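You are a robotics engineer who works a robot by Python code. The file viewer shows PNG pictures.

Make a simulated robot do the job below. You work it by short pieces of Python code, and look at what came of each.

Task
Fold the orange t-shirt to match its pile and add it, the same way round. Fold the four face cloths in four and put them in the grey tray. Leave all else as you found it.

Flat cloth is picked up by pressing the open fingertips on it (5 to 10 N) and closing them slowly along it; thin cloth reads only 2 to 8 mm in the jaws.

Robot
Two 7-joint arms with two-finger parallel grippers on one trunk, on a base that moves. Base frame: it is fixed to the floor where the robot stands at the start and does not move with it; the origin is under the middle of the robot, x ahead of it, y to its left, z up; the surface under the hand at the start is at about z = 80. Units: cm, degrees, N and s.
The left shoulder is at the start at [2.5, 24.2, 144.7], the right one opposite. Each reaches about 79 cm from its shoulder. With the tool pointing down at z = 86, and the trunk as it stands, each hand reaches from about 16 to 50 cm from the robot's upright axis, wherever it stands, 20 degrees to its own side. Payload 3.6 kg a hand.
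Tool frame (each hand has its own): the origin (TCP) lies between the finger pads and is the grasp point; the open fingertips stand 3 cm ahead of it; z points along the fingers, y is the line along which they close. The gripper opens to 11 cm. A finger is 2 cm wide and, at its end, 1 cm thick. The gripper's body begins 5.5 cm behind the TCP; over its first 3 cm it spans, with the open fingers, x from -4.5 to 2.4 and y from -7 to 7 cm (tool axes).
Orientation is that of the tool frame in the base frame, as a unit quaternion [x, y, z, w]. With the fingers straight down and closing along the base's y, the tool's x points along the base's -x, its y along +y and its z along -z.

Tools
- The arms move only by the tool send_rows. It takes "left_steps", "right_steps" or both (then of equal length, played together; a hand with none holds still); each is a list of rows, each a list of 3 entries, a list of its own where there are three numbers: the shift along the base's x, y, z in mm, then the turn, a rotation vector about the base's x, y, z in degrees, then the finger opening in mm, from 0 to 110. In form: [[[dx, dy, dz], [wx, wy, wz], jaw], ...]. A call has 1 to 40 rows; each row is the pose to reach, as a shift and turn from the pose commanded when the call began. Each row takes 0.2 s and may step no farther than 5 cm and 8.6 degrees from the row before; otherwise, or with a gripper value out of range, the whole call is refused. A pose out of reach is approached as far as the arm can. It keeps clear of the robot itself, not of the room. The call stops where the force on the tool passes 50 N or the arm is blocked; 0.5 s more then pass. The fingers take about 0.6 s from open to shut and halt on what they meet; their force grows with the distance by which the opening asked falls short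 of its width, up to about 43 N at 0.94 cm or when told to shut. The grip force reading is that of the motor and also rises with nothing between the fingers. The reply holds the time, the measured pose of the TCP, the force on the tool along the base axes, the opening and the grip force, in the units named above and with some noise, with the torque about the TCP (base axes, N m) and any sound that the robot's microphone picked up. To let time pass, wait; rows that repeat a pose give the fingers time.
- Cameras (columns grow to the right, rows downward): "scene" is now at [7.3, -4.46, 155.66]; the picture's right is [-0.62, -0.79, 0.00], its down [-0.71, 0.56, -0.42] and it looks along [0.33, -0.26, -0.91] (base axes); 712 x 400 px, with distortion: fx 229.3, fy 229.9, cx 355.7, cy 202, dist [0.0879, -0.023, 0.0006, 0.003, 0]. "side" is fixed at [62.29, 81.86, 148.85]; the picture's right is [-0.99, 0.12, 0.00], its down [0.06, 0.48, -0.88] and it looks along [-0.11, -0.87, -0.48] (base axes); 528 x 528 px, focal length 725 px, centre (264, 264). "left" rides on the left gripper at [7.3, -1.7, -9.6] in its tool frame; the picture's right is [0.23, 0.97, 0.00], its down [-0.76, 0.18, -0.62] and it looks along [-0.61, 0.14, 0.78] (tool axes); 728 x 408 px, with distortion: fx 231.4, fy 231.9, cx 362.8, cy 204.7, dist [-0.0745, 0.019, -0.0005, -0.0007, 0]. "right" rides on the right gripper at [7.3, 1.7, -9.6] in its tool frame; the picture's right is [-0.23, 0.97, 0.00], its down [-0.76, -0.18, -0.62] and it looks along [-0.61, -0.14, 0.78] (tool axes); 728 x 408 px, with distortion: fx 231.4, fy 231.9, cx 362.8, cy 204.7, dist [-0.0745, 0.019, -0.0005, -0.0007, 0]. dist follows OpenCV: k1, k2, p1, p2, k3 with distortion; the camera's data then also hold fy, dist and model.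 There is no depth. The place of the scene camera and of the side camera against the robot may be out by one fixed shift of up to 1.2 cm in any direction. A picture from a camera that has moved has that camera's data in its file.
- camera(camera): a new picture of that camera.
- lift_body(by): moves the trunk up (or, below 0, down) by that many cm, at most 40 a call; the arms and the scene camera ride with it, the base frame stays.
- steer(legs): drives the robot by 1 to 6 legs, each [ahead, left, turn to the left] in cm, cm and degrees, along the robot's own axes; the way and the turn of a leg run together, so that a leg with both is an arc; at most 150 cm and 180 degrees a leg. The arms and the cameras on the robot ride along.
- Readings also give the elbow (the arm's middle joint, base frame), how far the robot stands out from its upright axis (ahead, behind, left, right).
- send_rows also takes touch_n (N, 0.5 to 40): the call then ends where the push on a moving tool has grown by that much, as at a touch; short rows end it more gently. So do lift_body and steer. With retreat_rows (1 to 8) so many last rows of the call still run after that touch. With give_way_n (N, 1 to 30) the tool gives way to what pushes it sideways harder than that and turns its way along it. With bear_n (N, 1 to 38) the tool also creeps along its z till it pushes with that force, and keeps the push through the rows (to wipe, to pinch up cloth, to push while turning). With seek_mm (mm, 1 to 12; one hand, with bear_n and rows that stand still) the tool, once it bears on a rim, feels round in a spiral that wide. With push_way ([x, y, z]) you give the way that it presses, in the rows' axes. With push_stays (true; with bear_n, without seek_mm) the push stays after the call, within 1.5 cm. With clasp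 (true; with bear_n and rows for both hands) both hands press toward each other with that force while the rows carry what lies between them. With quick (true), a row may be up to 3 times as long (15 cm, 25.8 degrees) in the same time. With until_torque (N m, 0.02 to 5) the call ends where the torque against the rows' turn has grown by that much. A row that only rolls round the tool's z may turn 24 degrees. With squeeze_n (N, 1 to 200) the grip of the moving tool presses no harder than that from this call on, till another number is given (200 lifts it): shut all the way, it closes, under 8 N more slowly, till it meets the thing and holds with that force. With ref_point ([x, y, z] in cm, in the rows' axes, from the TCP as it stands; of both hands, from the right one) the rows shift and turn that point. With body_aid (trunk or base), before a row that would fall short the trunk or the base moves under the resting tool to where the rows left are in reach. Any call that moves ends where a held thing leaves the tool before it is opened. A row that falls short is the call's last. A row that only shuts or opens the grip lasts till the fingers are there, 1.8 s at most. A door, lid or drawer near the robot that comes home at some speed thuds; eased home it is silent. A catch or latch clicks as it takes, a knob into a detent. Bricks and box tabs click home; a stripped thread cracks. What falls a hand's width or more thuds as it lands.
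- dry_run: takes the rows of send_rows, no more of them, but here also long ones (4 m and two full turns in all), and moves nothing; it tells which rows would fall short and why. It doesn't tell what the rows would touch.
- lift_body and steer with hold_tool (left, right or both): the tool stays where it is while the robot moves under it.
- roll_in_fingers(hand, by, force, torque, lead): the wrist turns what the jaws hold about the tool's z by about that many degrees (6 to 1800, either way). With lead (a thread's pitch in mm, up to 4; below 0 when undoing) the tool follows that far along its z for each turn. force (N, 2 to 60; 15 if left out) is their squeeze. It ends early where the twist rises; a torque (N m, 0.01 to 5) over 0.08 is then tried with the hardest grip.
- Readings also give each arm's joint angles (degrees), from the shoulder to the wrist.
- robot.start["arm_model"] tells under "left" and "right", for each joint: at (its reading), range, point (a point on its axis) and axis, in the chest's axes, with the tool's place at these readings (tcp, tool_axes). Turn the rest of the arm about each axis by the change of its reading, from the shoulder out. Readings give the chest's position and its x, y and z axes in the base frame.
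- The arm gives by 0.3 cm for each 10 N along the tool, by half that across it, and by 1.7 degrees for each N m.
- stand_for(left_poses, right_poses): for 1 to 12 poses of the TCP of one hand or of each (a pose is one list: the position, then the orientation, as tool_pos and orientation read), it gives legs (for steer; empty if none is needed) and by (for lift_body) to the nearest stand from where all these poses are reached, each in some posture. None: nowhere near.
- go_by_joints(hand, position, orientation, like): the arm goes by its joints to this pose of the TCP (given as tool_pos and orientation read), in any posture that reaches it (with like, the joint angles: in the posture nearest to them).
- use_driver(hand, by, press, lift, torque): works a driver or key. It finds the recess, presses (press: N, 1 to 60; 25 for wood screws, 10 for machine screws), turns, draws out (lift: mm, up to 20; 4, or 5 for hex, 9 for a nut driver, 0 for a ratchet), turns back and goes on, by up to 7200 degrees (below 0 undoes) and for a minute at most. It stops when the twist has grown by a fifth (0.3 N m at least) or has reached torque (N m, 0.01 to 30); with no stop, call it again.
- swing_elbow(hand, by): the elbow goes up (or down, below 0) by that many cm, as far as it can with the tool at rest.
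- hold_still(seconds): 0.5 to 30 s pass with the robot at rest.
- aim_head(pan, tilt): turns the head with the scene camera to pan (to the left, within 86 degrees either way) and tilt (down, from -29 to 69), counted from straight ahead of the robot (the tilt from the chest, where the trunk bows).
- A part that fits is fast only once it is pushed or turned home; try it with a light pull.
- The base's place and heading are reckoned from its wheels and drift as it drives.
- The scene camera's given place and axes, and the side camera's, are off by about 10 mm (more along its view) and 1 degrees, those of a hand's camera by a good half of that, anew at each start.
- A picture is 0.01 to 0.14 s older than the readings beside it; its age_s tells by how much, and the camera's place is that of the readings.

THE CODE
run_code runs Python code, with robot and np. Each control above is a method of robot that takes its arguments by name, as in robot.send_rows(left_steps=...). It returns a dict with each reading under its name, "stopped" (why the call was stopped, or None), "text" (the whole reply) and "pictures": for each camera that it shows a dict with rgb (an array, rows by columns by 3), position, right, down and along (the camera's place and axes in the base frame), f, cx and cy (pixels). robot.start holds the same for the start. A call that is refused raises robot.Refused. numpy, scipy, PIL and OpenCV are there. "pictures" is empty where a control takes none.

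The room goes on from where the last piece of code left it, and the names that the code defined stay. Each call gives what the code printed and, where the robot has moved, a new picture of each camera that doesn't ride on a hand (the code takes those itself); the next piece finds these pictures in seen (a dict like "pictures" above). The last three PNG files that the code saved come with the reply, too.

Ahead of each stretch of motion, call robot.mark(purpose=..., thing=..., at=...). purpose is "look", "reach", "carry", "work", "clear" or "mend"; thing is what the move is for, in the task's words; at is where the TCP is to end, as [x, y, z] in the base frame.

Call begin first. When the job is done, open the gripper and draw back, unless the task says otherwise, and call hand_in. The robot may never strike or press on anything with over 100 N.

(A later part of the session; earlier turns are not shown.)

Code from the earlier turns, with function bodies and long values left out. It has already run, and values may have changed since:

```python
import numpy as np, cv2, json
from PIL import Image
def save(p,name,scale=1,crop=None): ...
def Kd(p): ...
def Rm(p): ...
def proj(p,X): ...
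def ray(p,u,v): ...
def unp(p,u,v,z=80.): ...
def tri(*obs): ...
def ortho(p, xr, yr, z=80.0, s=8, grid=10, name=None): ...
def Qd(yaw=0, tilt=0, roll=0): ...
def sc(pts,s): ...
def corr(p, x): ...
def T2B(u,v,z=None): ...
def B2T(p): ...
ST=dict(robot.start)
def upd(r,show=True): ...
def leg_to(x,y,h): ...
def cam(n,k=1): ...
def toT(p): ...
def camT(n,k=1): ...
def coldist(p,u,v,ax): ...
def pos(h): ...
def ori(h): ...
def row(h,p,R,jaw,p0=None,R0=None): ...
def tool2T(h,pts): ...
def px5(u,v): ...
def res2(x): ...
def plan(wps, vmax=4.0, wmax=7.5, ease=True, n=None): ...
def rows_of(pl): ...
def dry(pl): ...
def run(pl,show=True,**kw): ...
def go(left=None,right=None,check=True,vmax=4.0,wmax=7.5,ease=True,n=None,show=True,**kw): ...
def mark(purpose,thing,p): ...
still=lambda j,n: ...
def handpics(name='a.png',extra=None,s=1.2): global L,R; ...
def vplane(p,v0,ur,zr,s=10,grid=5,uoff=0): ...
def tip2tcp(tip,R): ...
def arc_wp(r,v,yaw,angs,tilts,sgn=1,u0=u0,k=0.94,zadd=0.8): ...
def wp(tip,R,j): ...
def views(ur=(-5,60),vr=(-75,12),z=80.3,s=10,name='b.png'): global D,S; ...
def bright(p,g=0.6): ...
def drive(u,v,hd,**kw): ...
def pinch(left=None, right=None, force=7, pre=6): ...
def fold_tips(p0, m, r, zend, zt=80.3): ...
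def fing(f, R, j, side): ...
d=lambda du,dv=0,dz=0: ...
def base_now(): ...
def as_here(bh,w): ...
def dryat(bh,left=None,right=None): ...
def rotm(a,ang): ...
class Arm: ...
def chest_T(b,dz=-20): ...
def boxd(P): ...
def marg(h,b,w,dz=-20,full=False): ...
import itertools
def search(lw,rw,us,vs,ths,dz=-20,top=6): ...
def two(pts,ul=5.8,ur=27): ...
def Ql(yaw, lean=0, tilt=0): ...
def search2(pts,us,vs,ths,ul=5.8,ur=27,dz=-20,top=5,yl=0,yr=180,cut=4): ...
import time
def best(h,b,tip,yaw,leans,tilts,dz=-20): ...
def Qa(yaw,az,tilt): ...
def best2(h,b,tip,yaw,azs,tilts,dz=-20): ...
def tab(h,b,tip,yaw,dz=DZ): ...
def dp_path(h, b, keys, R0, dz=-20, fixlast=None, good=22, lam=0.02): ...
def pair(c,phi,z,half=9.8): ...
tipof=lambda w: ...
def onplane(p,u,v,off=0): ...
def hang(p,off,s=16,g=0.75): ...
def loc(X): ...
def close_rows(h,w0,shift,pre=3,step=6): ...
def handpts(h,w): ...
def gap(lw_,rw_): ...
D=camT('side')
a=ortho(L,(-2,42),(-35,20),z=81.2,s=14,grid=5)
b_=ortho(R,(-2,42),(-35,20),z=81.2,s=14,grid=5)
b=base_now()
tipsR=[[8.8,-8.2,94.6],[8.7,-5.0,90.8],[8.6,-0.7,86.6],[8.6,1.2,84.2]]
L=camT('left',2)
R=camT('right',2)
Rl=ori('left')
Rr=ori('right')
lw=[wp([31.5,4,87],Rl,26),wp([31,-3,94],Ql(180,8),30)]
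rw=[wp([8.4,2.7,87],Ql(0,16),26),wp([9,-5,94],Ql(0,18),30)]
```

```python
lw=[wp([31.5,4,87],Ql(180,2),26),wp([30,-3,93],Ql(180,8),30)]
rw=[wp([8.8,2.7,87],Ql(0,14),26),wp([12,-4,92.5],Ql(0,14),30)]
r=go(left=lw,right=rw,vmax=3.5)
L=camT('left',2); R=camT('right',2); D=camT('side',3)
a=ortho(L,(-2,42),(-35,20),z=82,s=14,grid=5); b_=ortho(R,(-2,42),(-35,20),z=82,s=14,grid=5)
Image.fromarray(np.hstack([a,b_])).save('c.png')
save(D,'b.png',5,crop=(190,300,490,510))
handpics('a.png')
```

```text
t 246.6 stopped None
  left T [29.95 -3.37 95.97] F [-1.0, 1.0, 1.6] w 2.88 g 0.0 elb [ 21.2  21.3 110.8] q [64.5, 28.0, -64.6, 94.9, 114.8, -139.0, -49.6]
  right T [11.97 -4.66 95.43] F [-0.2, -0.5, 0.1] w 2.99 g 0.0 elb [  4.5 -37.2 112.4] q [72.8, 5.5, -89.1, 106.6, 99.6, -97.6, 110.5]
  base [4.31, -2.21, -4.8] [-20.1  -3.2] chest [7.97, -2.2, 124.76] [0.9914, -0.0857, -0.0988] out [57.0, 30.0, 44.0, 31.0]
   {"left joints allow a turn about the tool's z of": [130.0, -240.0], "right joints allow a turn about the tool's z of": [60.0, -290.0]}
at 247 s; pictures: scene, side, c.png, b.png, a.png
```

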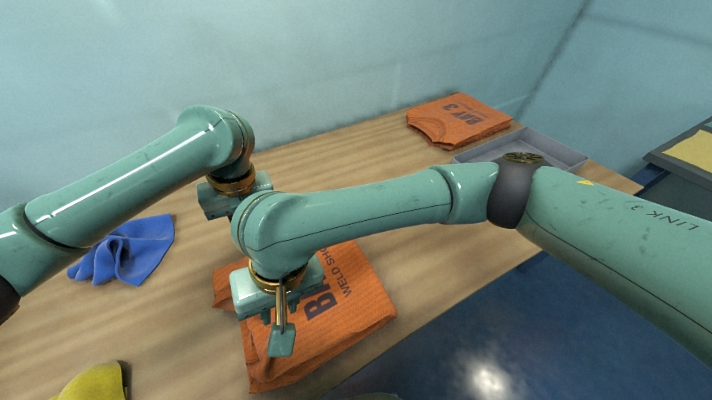

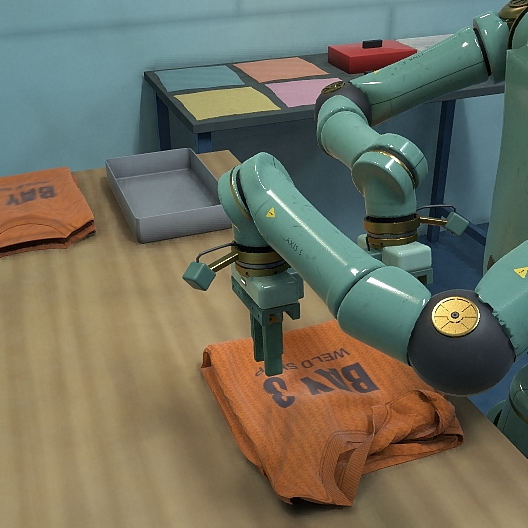

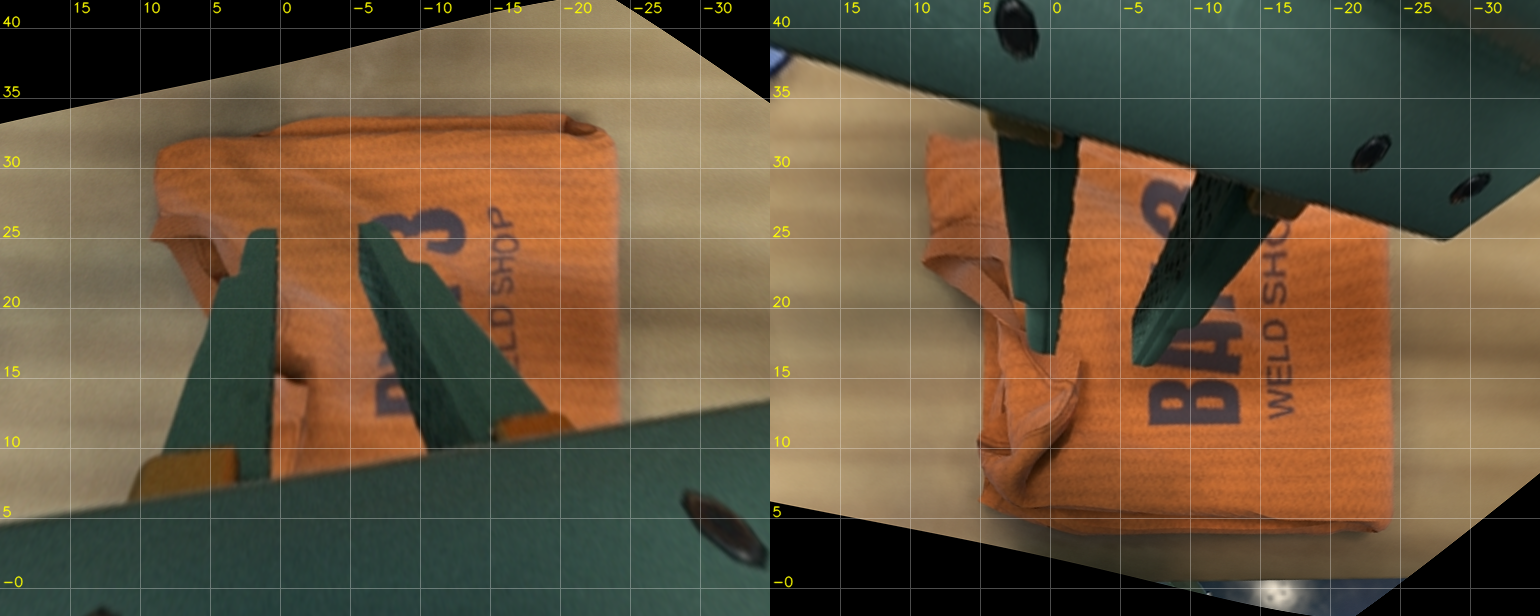

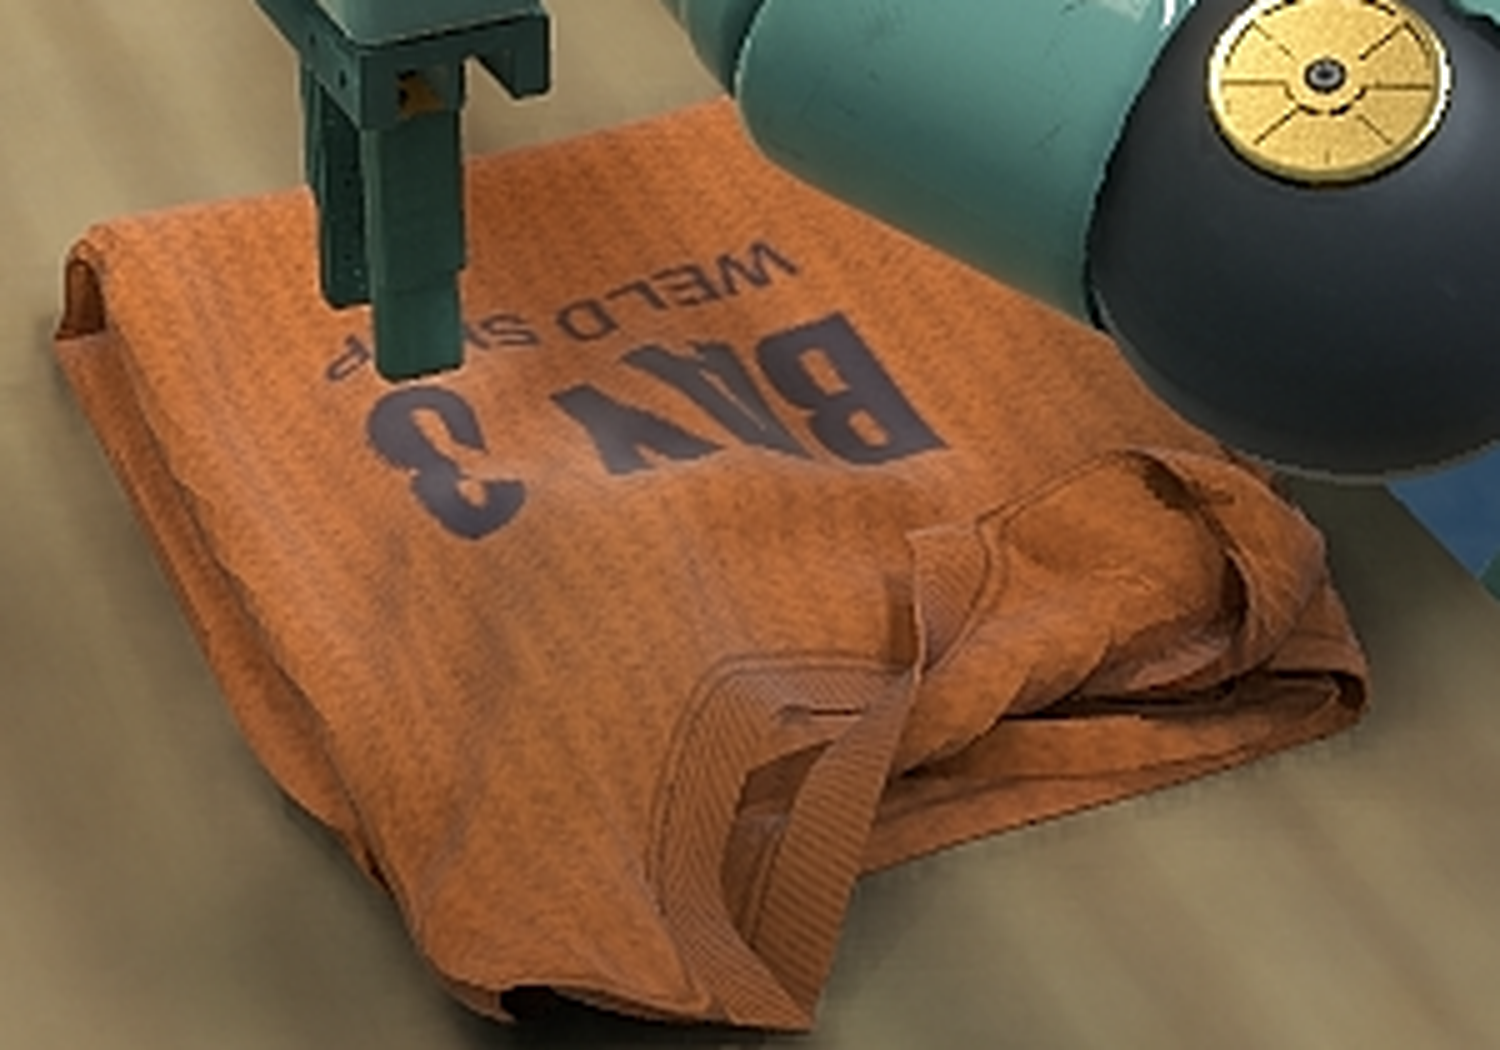

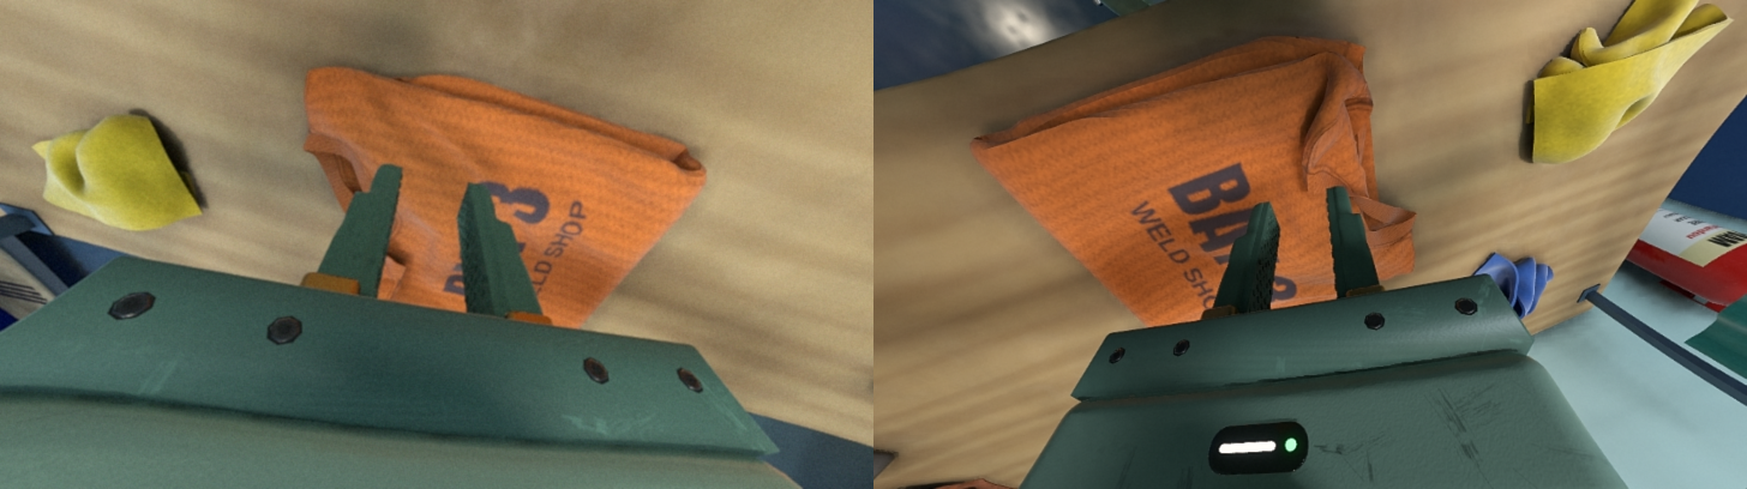

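```python
b=base_now()
Rr=Qa(0,70,30)
rw=[fing([12.5,-5.5,86],Qa(0,75,24),30,-1),fing([12.6,-4.8,82.7],Rr,30,-1),fing([12.5,-1.5,82.65],Rr,30,-1),fing([12.2,2,83.3],Rr,30,-1),fing([11.8,5.5,84.0],Rr,30,-1),fing([11.5,9.5,83.6],Qa(0,70,33),30,-1),fing([11.5,11,87],Qa(0,70,33),30,-1),fing([12,4,93],Qa(0,70,22),30,-1)]
print([round(marg('right',b,w)) for w in rw],[round(gap((pos('left'),ori('left'),0),w),1) for w in rw])
mark('work','orange t-shirt',list(rw[5][0]))
r=go(right=rw,vmax=2.2)
L=camT('left',2); R=camT('right',2); D=camT('side',3)
a=ortho(L,(-2,42),(-35,20),z=82,s=14,grid=5); b_=ortho(R,(-2,42),(-35,20),z=82,s=14,grid=5)
Image.fromarray(np.hstack([a,b_])).save('c.png')
save(D,'b.png',5,crop=(190,300,490,528))
handpics('a.png')
```

```text
[35, 37, 32, 26, 20, 15, 12, 16] [np.float64(9.7), np.float64(11.2), np.float64(11.4), np.float64(11.5), np.float64(12.1), np.float64(12.7), np.float64(12.4), np.float64(9.8)]
t 250.8 stopped None
  left T [29.95 -3.36 95.96] F [-1.0, 0.8, 1.7] w 2.88 g 0.1 elb [ 21.2  21.3 110.8] q [64.5, 28.0, -64.6, 94.9, 114.8, -139.0, -49.6]
  right T [11.49  4.84 96.5 ] F [-0.2, -0.5, -0.4] w 2.99 g 0.0 elb [  3.6 -29.5 107.8] q [61.7, -7.3, -84.1, 102.7, 84.3, -101.8, 115.7]
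  base [4.31, -2.21, -4.8] [-20.1  -3.2] chest [7.98, -2.2, 124.76] [0.9914, -0.0857, -0.0989] out [57.0, 30.0, 44.0, 30.0]
   {"right joints allow a turn about the tool's z of": [60.0, -280.0]}
at 251 s; pictures: scene, side, c.png, b.png, a.png
```

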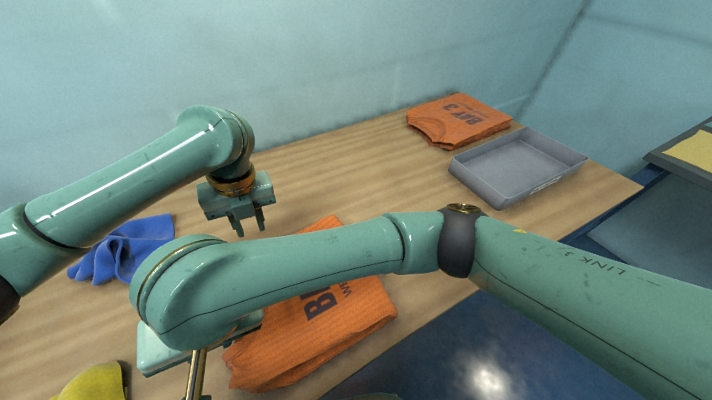

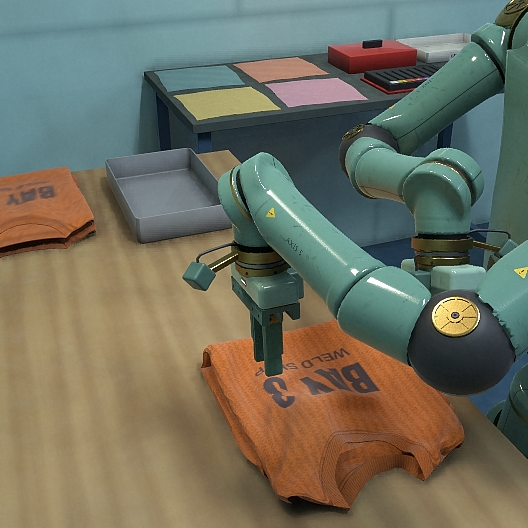

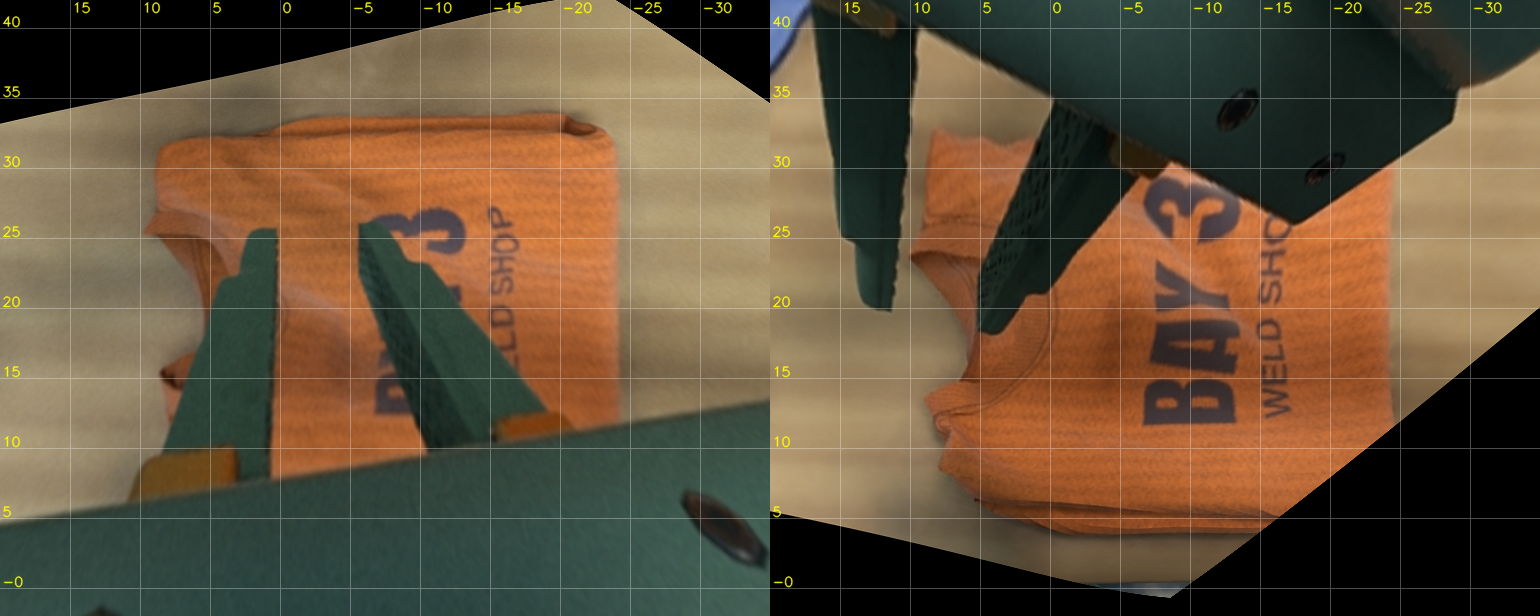

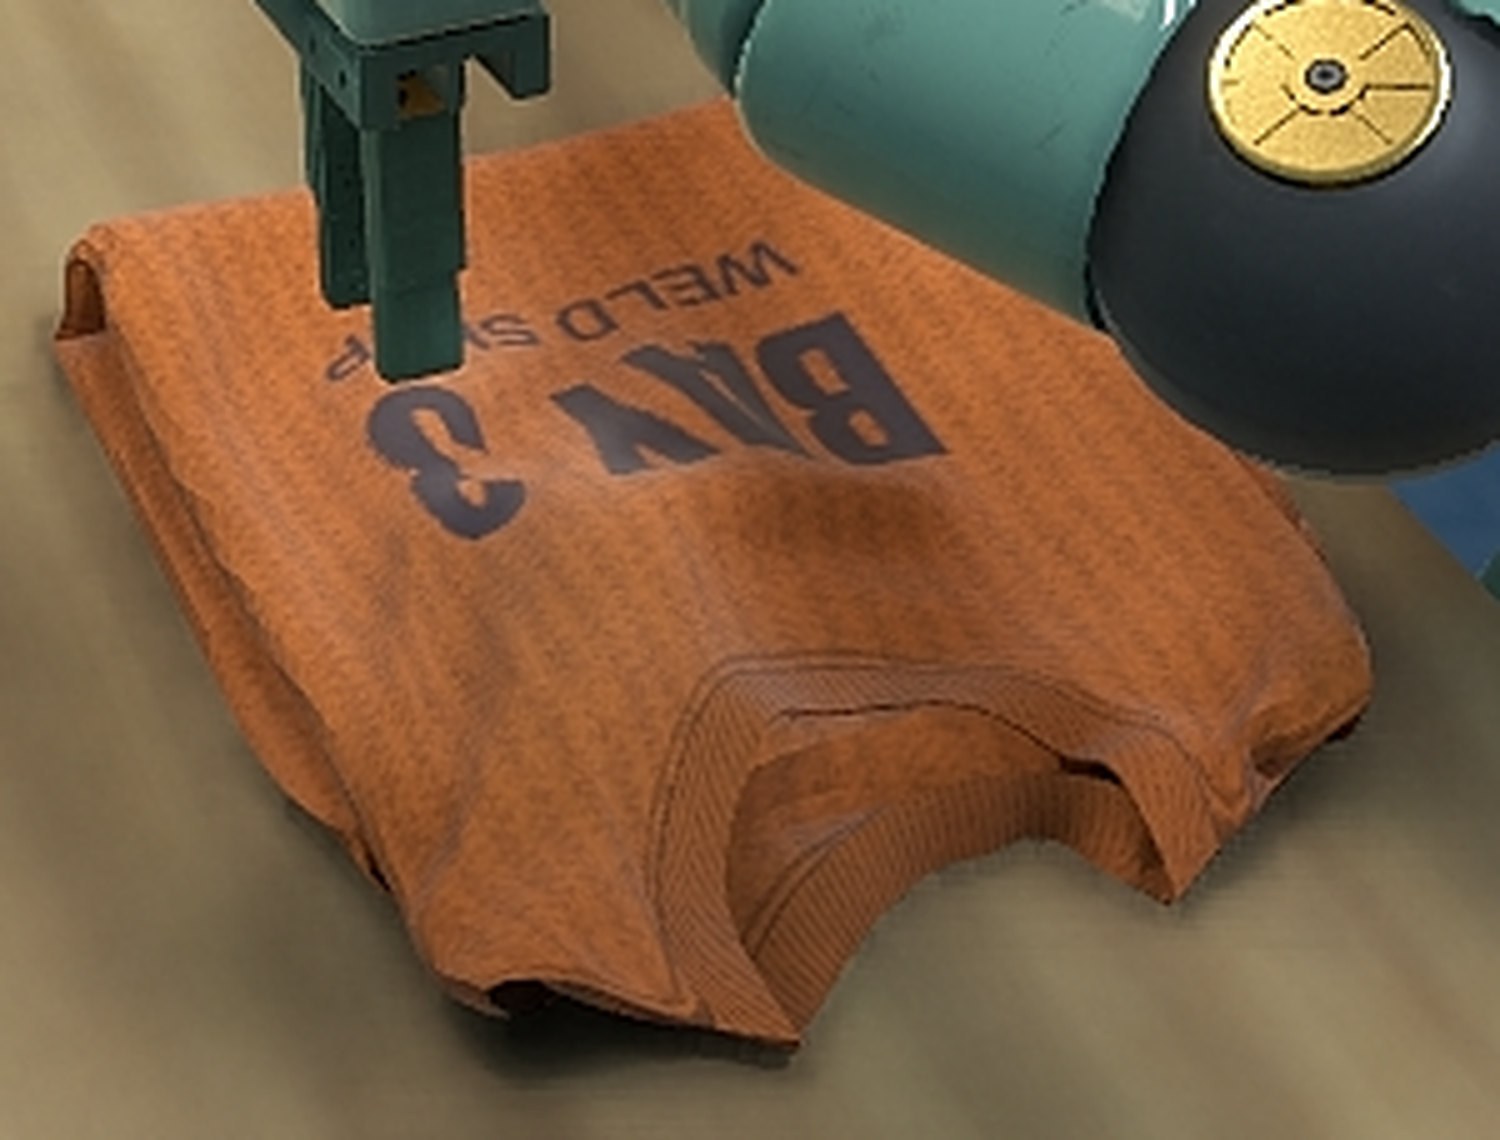

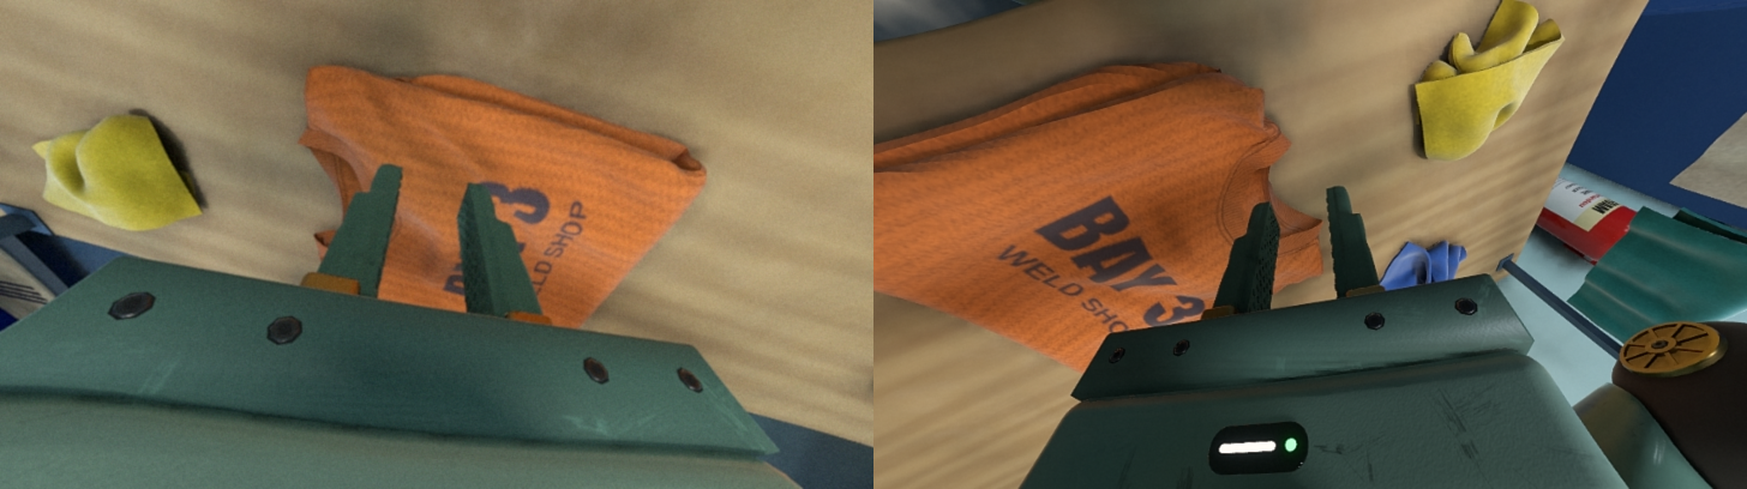

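```python
L=camT('left',4); R=camT('right',4); D=camT('side',4); S=camT('scene',4)
def sweep(cams,ur,vr,zs,s=4,win=2.5):
    best=None
    for z in zs:
        ims=[]
        for c in cams:
            im=ortho(c,ur,vr,z=z,s=s,grid=0).astype(np.float32); g=np.log(im[...,0]+10)
            g=cv2.GaussianBlur(g,(0,0),0.8); g=g-cv2.GaussianBlur(g,(0,0),win*s/2); ims.append(g/np.sqrt(cv2.GaussianBlur(g*g,(0,0),win*s/2)+1e-5))
        sc=cv2.GaussianBlur(ims[0]*ims[1],(0,0),win*s/2)
        if best is None: best=sc; bz=np.full_like(sc,z)
        else: m=sc>best; best[m]=sc[m]; bz[m]=z
    return bz,best
save(R,'a.png',4,crop=(0,20,420,300)); save(L,'b.png',4,crop=(220,30,620,300)); save(S,'c.png',6,crop=(200,200,420,400))
```

```text
at 251 s; pictures: a.png, b.png, c.png
```

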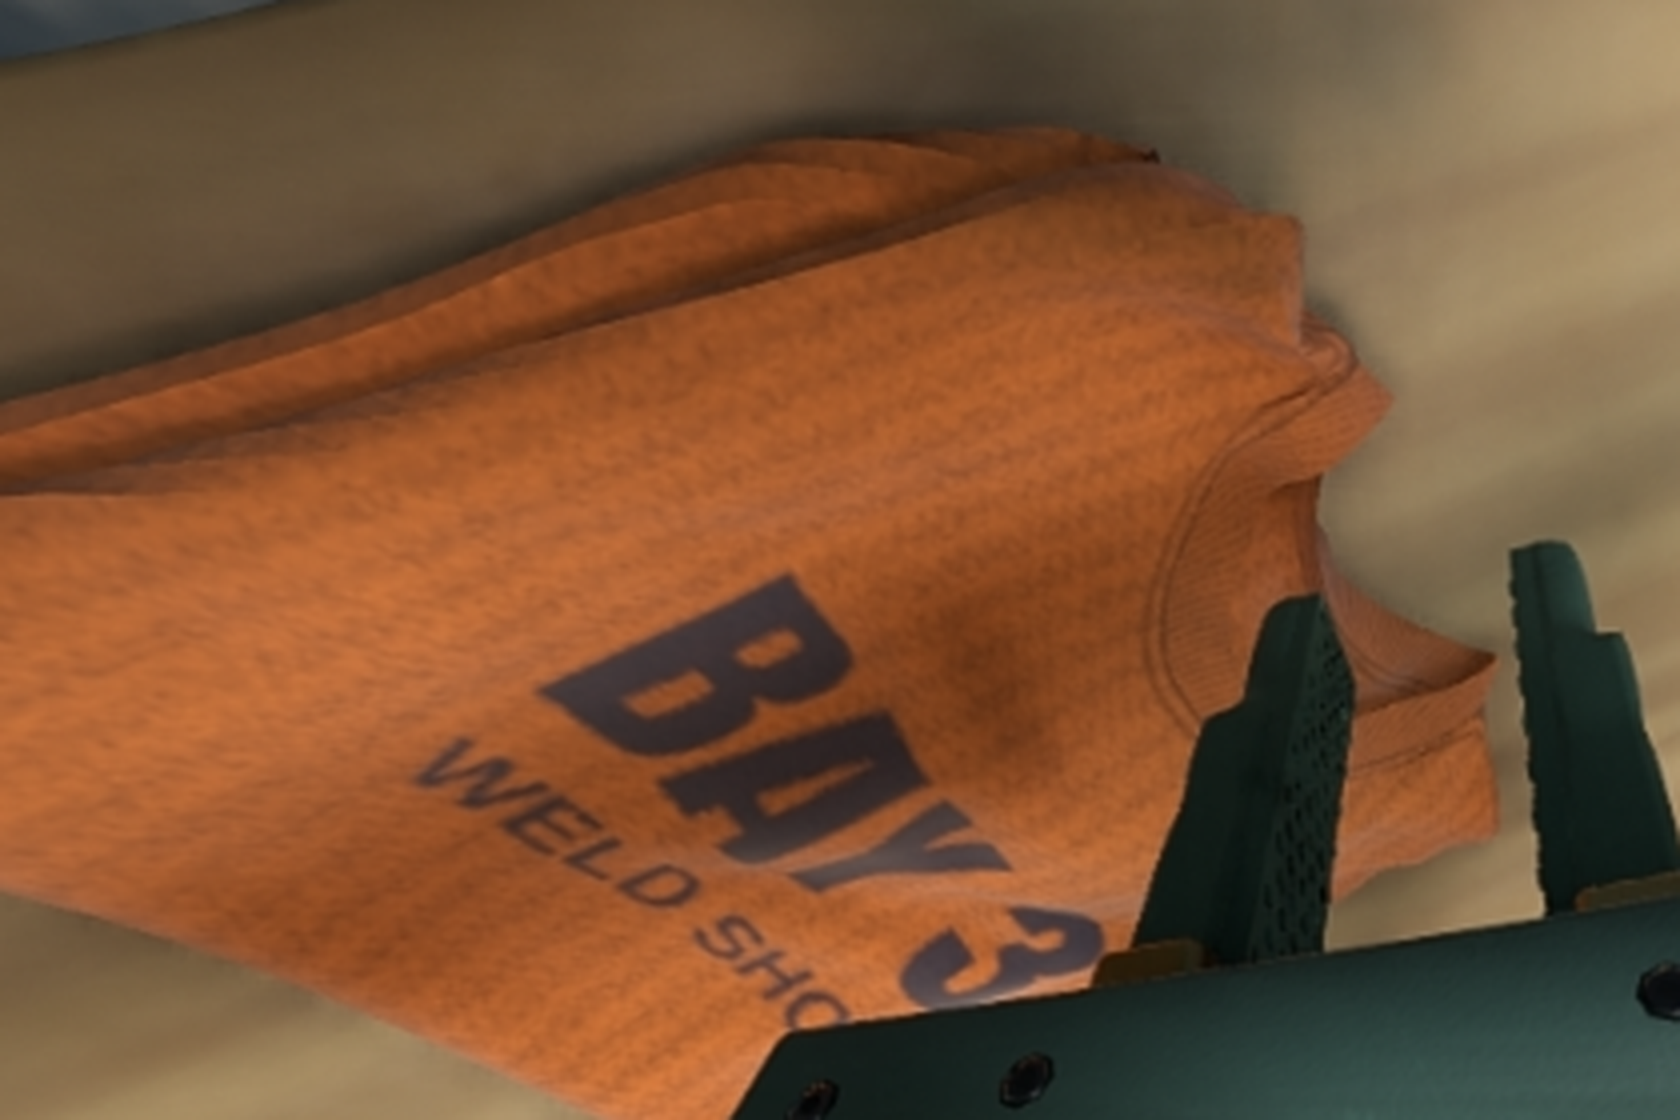

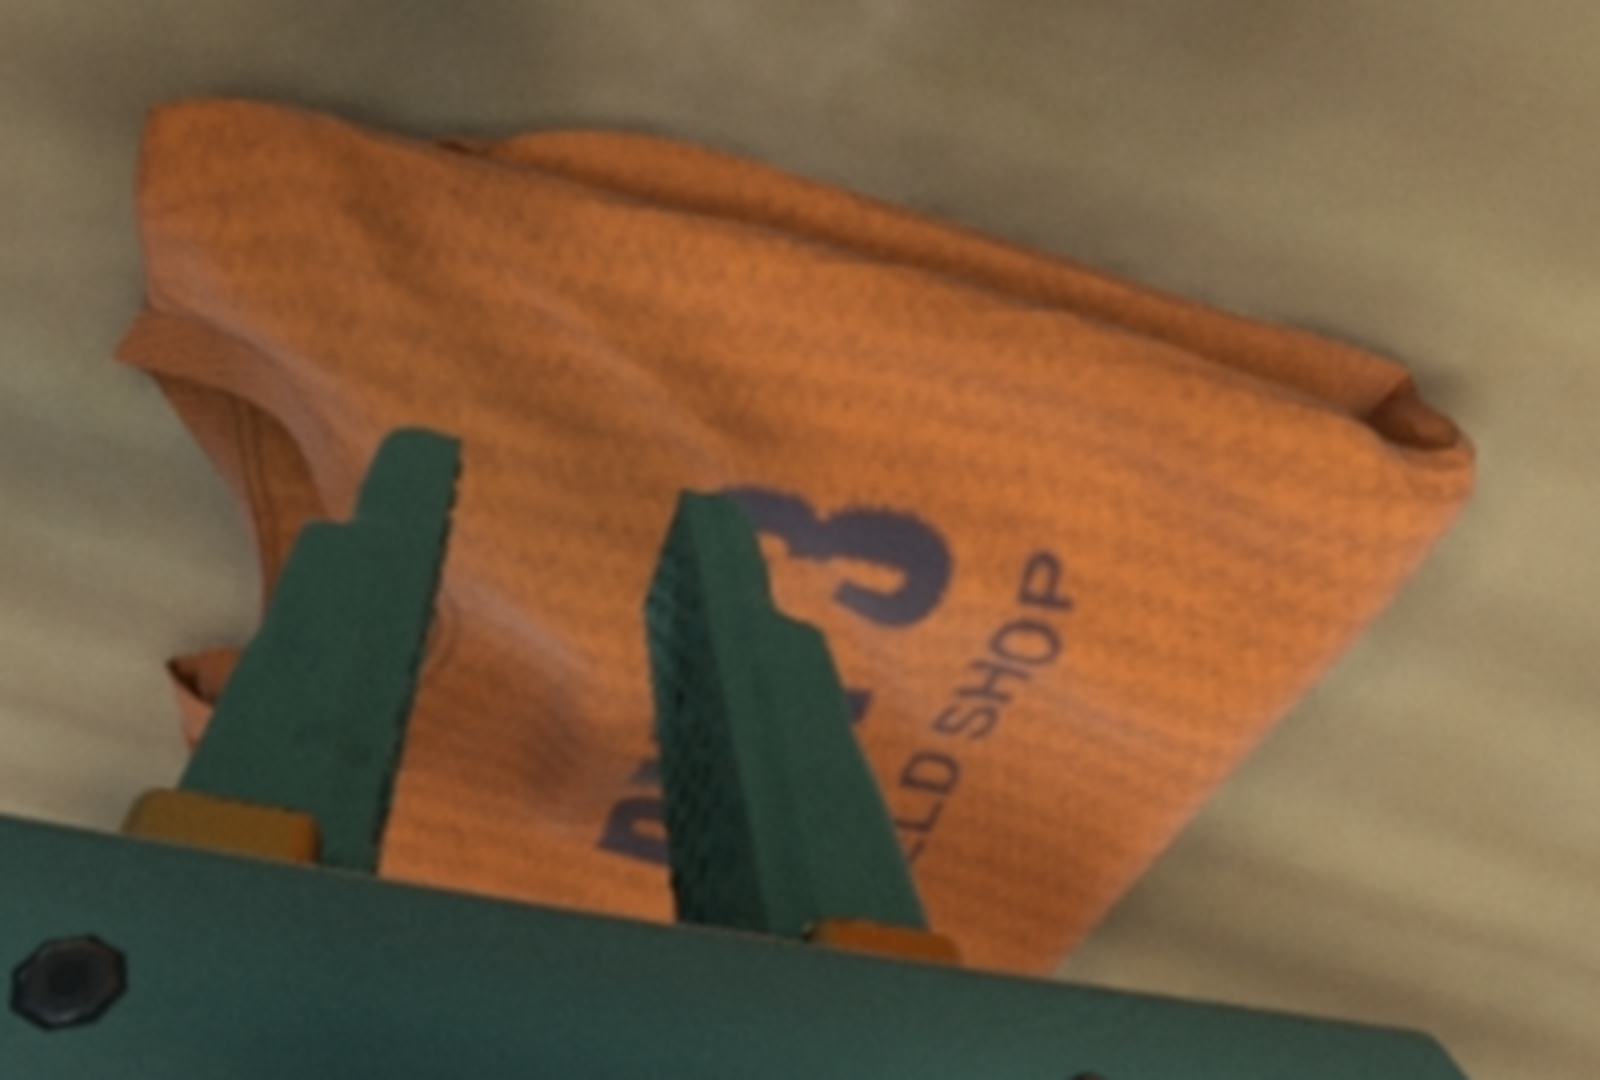

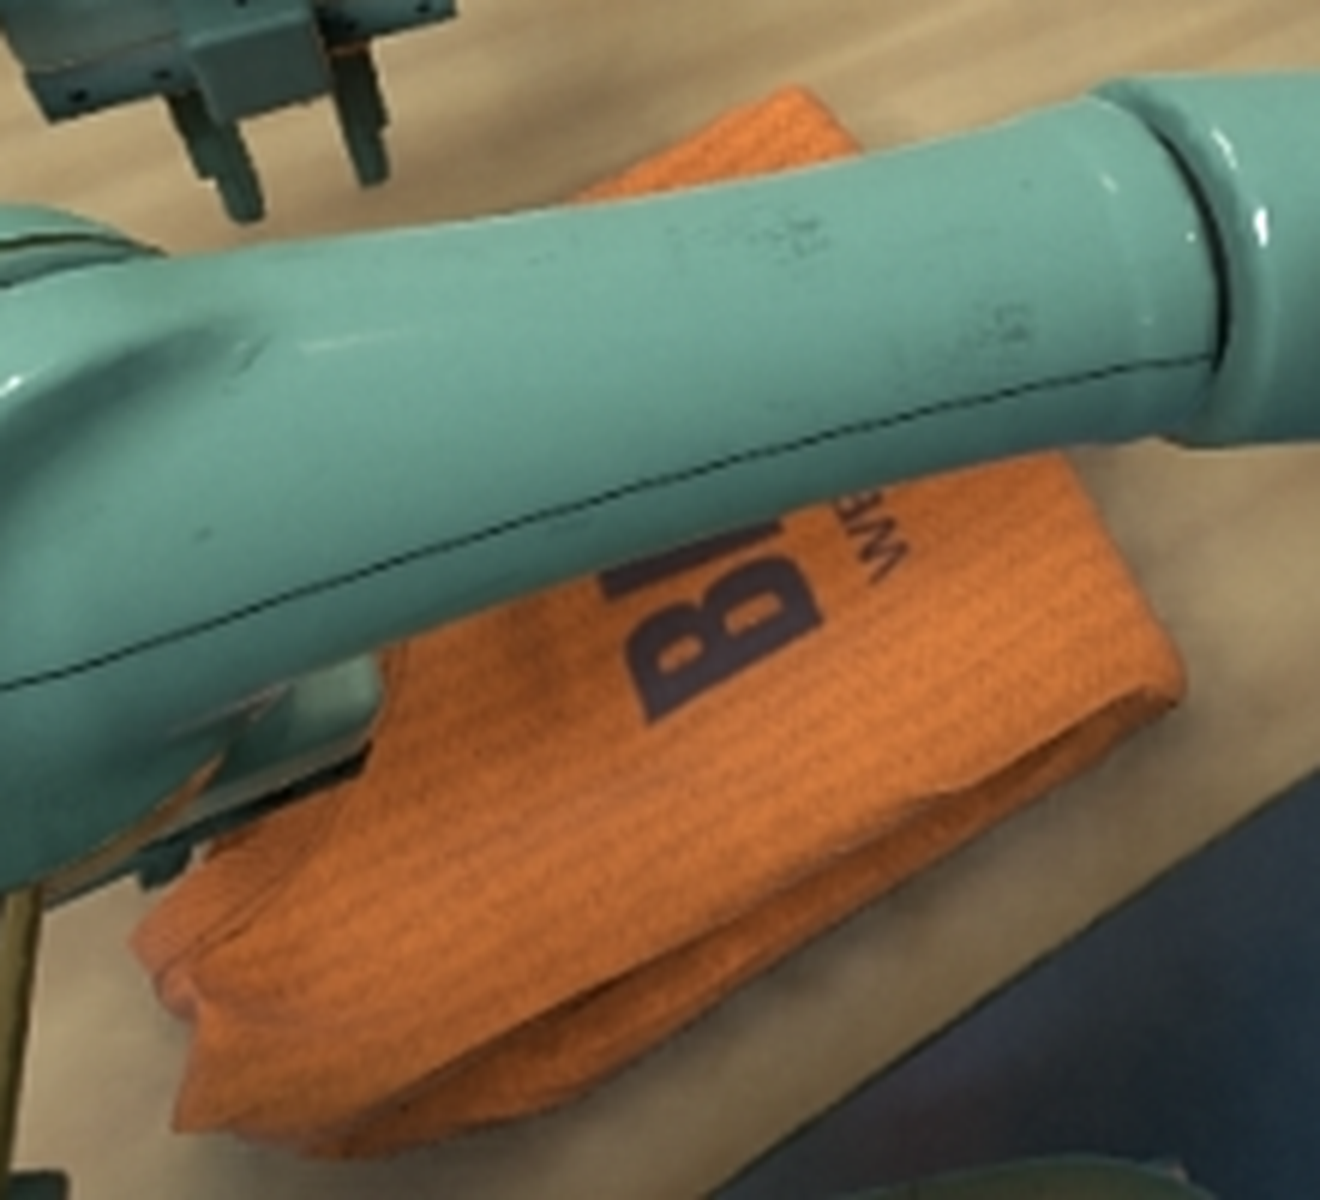

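```python
fR=lambda x,y:(R,x/4,20+y/4); fL=lambda x,y:(L,220+x/4,30+y/4); fD=lambda x,y:(D,190+x/5,300+y/5); fS=lambda x,y:(S,200+x/6,200+y/6)
P={'B top':[fR(790,572),fL(597,852),fD(947,452),fS(650,722)],
   'B bot':[fR(538,692),fD(848,312),fS(822,625)],
   'far tip':[fR(1495,655),fL(115,357),fD(800,1045)],
   'near tip':[fR(1393,400),fL(168,662),fD(1175,900),fS(130,945)],
   'Y top far':[fR(1012,870),fD(610,472)],
   'Y foot':[fR(820,890),fL(865,722),fD(552,405)],
   '3 end':[fR(940,930),fL(838,592),fD(462,425)],
   'collar front':[fR(1150,620),fD(830,652)],
   'far shoulder':[fR(1497,832),fL(150,108),fD(490,990)]}
for k,o in P.items():
    X,e=tri(*o); s=''
    hh=[x for x in o if x[0] is L or x[0] is R]
    if len(hh)==2: s=np.round(tri(*hh)[0],1)
    print(k,np.round(X,1),np.round(e,1),s)
```

```text
B top [11.8 -6.9 80.9] [0.3 0.5 0.6 0.4] [11.8 -6.9 81.6]
B bot [ 11.9 -13.7  80.8] [0.5 0.2 0.5] 
far tip [25.3 10.6 80.2] [0.1 0.7 0.7] [24.8 10.4 80.8]
near tip [14.3  9.8 80. ] [0.4 0.6 0.7 0.7] [14.3  9.3 80.7]
Y top far [22.9 -7.2 82.7] [0. 0.] 
Y foot [ 21.4 -12.9  81.4] [0.  1.1 1.1] [ 20.9 -12.7  82.3]
3 end [ 25.  -10.9  82.1] [0.3 0.6 0.8] [ 24.5 -10.6  82.2]
collar front [18.8 -0.4 79.9] [0.6 0.6] 
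far shoulder [32.3  8.3 82.3] [0.1 0.7 0.7] [31.6  8.2 82.8]
at 251 s; pictures: none, as the robot has not moved
```

```python
t0=time.time()
def minitilt(h,b,tips,yaw,azs,need=9,dz=-20):
    for t in range(30,71,5):
        ms=[(min(marg(h,b,wp(p,Qa(yaw,az,t),0),dz) for p in tips),az) for az in azs]
        m,az=max(ms)
        if m>=need: return t,az,round(m)
    return 99,az,round(m)
for dz in(-20,-22):
  for bb in itertools.product([-15],[-88,-93],[-22,-27,-32]):
    print(dz,bb,minitilt('left',bb,[[64.3,-102.2,88],[64.3,-102.2,84.5]],180,[-40,-25,-10],dz=dz),minitilt('right',bb,[[45.8,-102.2,88],[45.8,-102.2,84.5]],0,[0,15,30],dz=dz))
print(time.time()-t0)
```

```text
-20 (-15, -88, -22) (99, -25, -9) (35, 15, 11)
-20 (-15, -88, -27) (99, -25, -2) (45, 15, 10)
-20 (-15, -88, -32) (99, -25, 6) (99, 15, 5)
-20 (-15, -93, -22) (99, -25, -2) (40, 15, 12)
-20 (-15, -93, -27) (99, -25, 6) (50, 15, 10)
-20 (-15, -93, -32) (45, -25, 12) (99, 15, 3)
-22 (-15, -88, -22) (99, -25, -3) (30, 15, 11)
-22 (-15, -88, -27) (99, -25, 5) (40, 15, 12)
-22 (-15, -88, -32) (50, -25, 11) (50, 15, 10)
-22 (-15, -93, -22) (99, -25, 5) (35, 15, 12)
-22 (-15, -93, -27) (45, -25, 9) (45, 15, 11)
-22 (-15, -93, -32) (35, -25, 10) (99, 15, 8)
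1.0699150562286377
at 251 s; pictures: none, as the robot has not moved
```

```python
from scipy.optimize import minimize
def rot2(a): a=np.radians(a); return np.array([[np.cos(a),-np.sin(a)],[np.sin(a),np.cos(a)]])
HB=-28.; REL=np.array([-71.,9.2]); H0=np.array([18.85,-20.5]); HE=np.array([56.,-102.2])
gx,gy=np.meshgrid(np.linspace(-13.5,13.5,7),np.linspace(8,29,6)); G=np.c_[gx.ravel(),gy.ravel()]
def base_of(H,th): return np.r_[H+rot2(th)@REL,HB+th]
def arc(b0,b1,n=10):
    t=b1[2]-b0[2]; d=b1[:2]-b0[:2]; out=[]
    for f in np.linspace(0,1,n+1)[1:]:
        if abs(t)<1e-3: p=b0[:2]+d*f
        else: p=b0[:2]+rot2((f-1)*t/2)@d*np.sin(np.radians(f*t/2))/np.sin(np.radians(t/2))
        out.append(np.r_[p,b0[2]+f*t])
    return out
def towpath(keys):
    bs=[base_of(np.array(k[:2]),k[2]) for k in keys]; P=[bs[0]]
    for a,c in zip(bs[:-1],bs[1:]): P+=arc(a,c)
    return np.array(P),np.array([np.r_[p[:2]-rot2(p[2]-HB)@REL,p[2]-HB] for p in P])
def forces(Hs):
    out=[]
    for a,c in zip(Hs[:-1],Hs[1:]):
        v=rot2(-(a[2]+c[2])/2)@(c[:2]-a[:2]); w=np.radians(c[2]-a[2])
        V=v+w*np.c_[-G[:,1],G[:,0]]; f=V/np.linalg.norm(V,axis=1)[:,None]/len(G)
        F=f.sum(0); M=(G[:,0]*f[:,1]-G[:,1]*f[:,0]).sum()
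        fl=(-M-10.3*F[1])/18.5; fr=-F[1]-fl
        out.append((fl,fr,np.linalg.norm(c[:2]-a[:2])))
    return np.array(out)
def clear(Hs):
    c=[]
    for h in Hs:
        q=rot2(-h[2])@(np.array([34.2,-66.4])-h[:2]); c.append(np.hypot(max(-14.9-q[0],0),max(-4-q[1],q[1]-31,0)) if q[0]<-14.9 or q[1]<-4 else -(q[0]+14.9))
    return np.array(c)
H1=np.r_[H0+[2,-6],0]
def cost(x,show=False):
    keys=[H1,x[0:3],x[3:6],x[6:9],np.r_[HE,0]]; B,Hs=towpath(keys); f=forces(Hs); cl=clear(Hs)
    late=Hs[:,1]<-80
    c=(np.minimum(f[:,:2]-0.05,0)**2*f[:,2:]).sum()*30+(np.minimum(cl-4,0)**2).sum()+(np.maximum(B[:,0]+15,0)**2).sum()*3+(np.minimum(B[:,1]+93,0)**2).sum()*3+0.02*np.linalg.norm(np.diff(B[:,:2],axis=0),axis=1).sum()+0.002*(Hs[late,2]**2).sum()+0.01*((Hs[late,0]-56)**2).sum()
    if show:
        for i in range(0,len(f),2): print(np.round(B[i+1],1),np.round(Hs[i+1],1),np.round(f[i,:2],2),round(cl[i+1],1))
    return c
x0=np.array([36,-42,25, 51,-60,22, 56,-88,3.])
o=minimize(cost,x0,method='Powell',options={'maxiter':30}); print(o.fun,np.round(o.x,1)); cost(o.x,True); print(base_of(H1[:2],0))
```

```text
1.7414345875923432 [ 40.4 -35.3  30.4  51.8 -59.1  17.1  55.9 -89.1  -0.5]
[-48.8 -22.4 -25. ] [ 22.6 -27.8   3. ] [0.81 0.05] 35.1
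[-45.4 -32.4 -18.9] [ 26.2 -30.2   9.1] [0.81 0.05] 33.0
[-40.9 -42.  -12.8] [ 30.  -32.2  15.2] [0.81 0.05] 30.1
[-35.4 -51.   -6.7] [ 34.1 -33.8  21.3] [0.81 0.05] 26.4
[-29.  -59.4  -0.6] [ 38.3 -34.9  27.4] [0.81 0.05] 22.3
[-24.7 -64.    1.1] [ 41.8 -37.5  29.1] [0.76 0.22] 18.4
[-23.3 -65.5  -1.6] [ 44.4 -42.1  26.4] [0.76 0.22] 14.1
[-21.9 -67.1  -4.2] [ 46.8 -46.9  23.8] [0.76 0.22] 9.9
[-20.6 -68.7  -6.9] [ 48.9 -51.7  21.1] [0.76 0.22] 6.1
[-19.4 -70.3  -9.6] [ 50.9 -56.6  18.4] [0.76 0.22] 4.0
[-18.3 -71.9 -12.7] [ 52.6 -62.   15.3] [0.75 0.23] 4.0
[-17.4 -73.5 -16.2] [ 54.  -68.   11.8] [0.75 0.23] 4.1
[-16.6 -75.1 -19.7] [ 55.  -74.    8.3] [0.75 0.23] 4.6
[-15.9 -76.7 -23.2] [ 55.6 -80.    4.8] [0.75 0.23] 5.3
[-15.3 -78.4 -26.7] [ 55.9 -86.1   1.3] [0.75 0.23] 6.4
[-15.  -80.7 -28.4] [ 55.9 -90.4  -0.4] [0.55 0.45] 7.0
[-15.  -83.4 -28.3] [ 55.9 -93.   -0.3] [0.55 0.45] 7.0
[-15.  -86.2 -28.2] [ 55.9 -95.7  -0.2] [0.55 0.45] 7.0
[-15.  -88.9 -28.1] [ 56.  -98.3  -0.1] [0.55 0.45] 7.0
[-15.  -91.6 -28. ] [  56.  -100.9   -0. ] [0.55 0.45] 7.7
[-50.15 -17.3  -28.  ]
at 251 s; pictures: none, as the robot has not moved
```

```python
robot.mark(purpose='look',thing='floor behind the robot',at=[float(a) for a in ST['right_tool_pos']])
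r=upd(robot.aim_head(pan=-86,tilt=62),False)
S=camT('scene',2)
im=ortho(S,(-170,30),(-160,80),z=0,s=4,grid=20,name='b.png')
save(S,'a.png',2)
```

```text
at 253 s; pictures: scene, side, b.png, a.png
```

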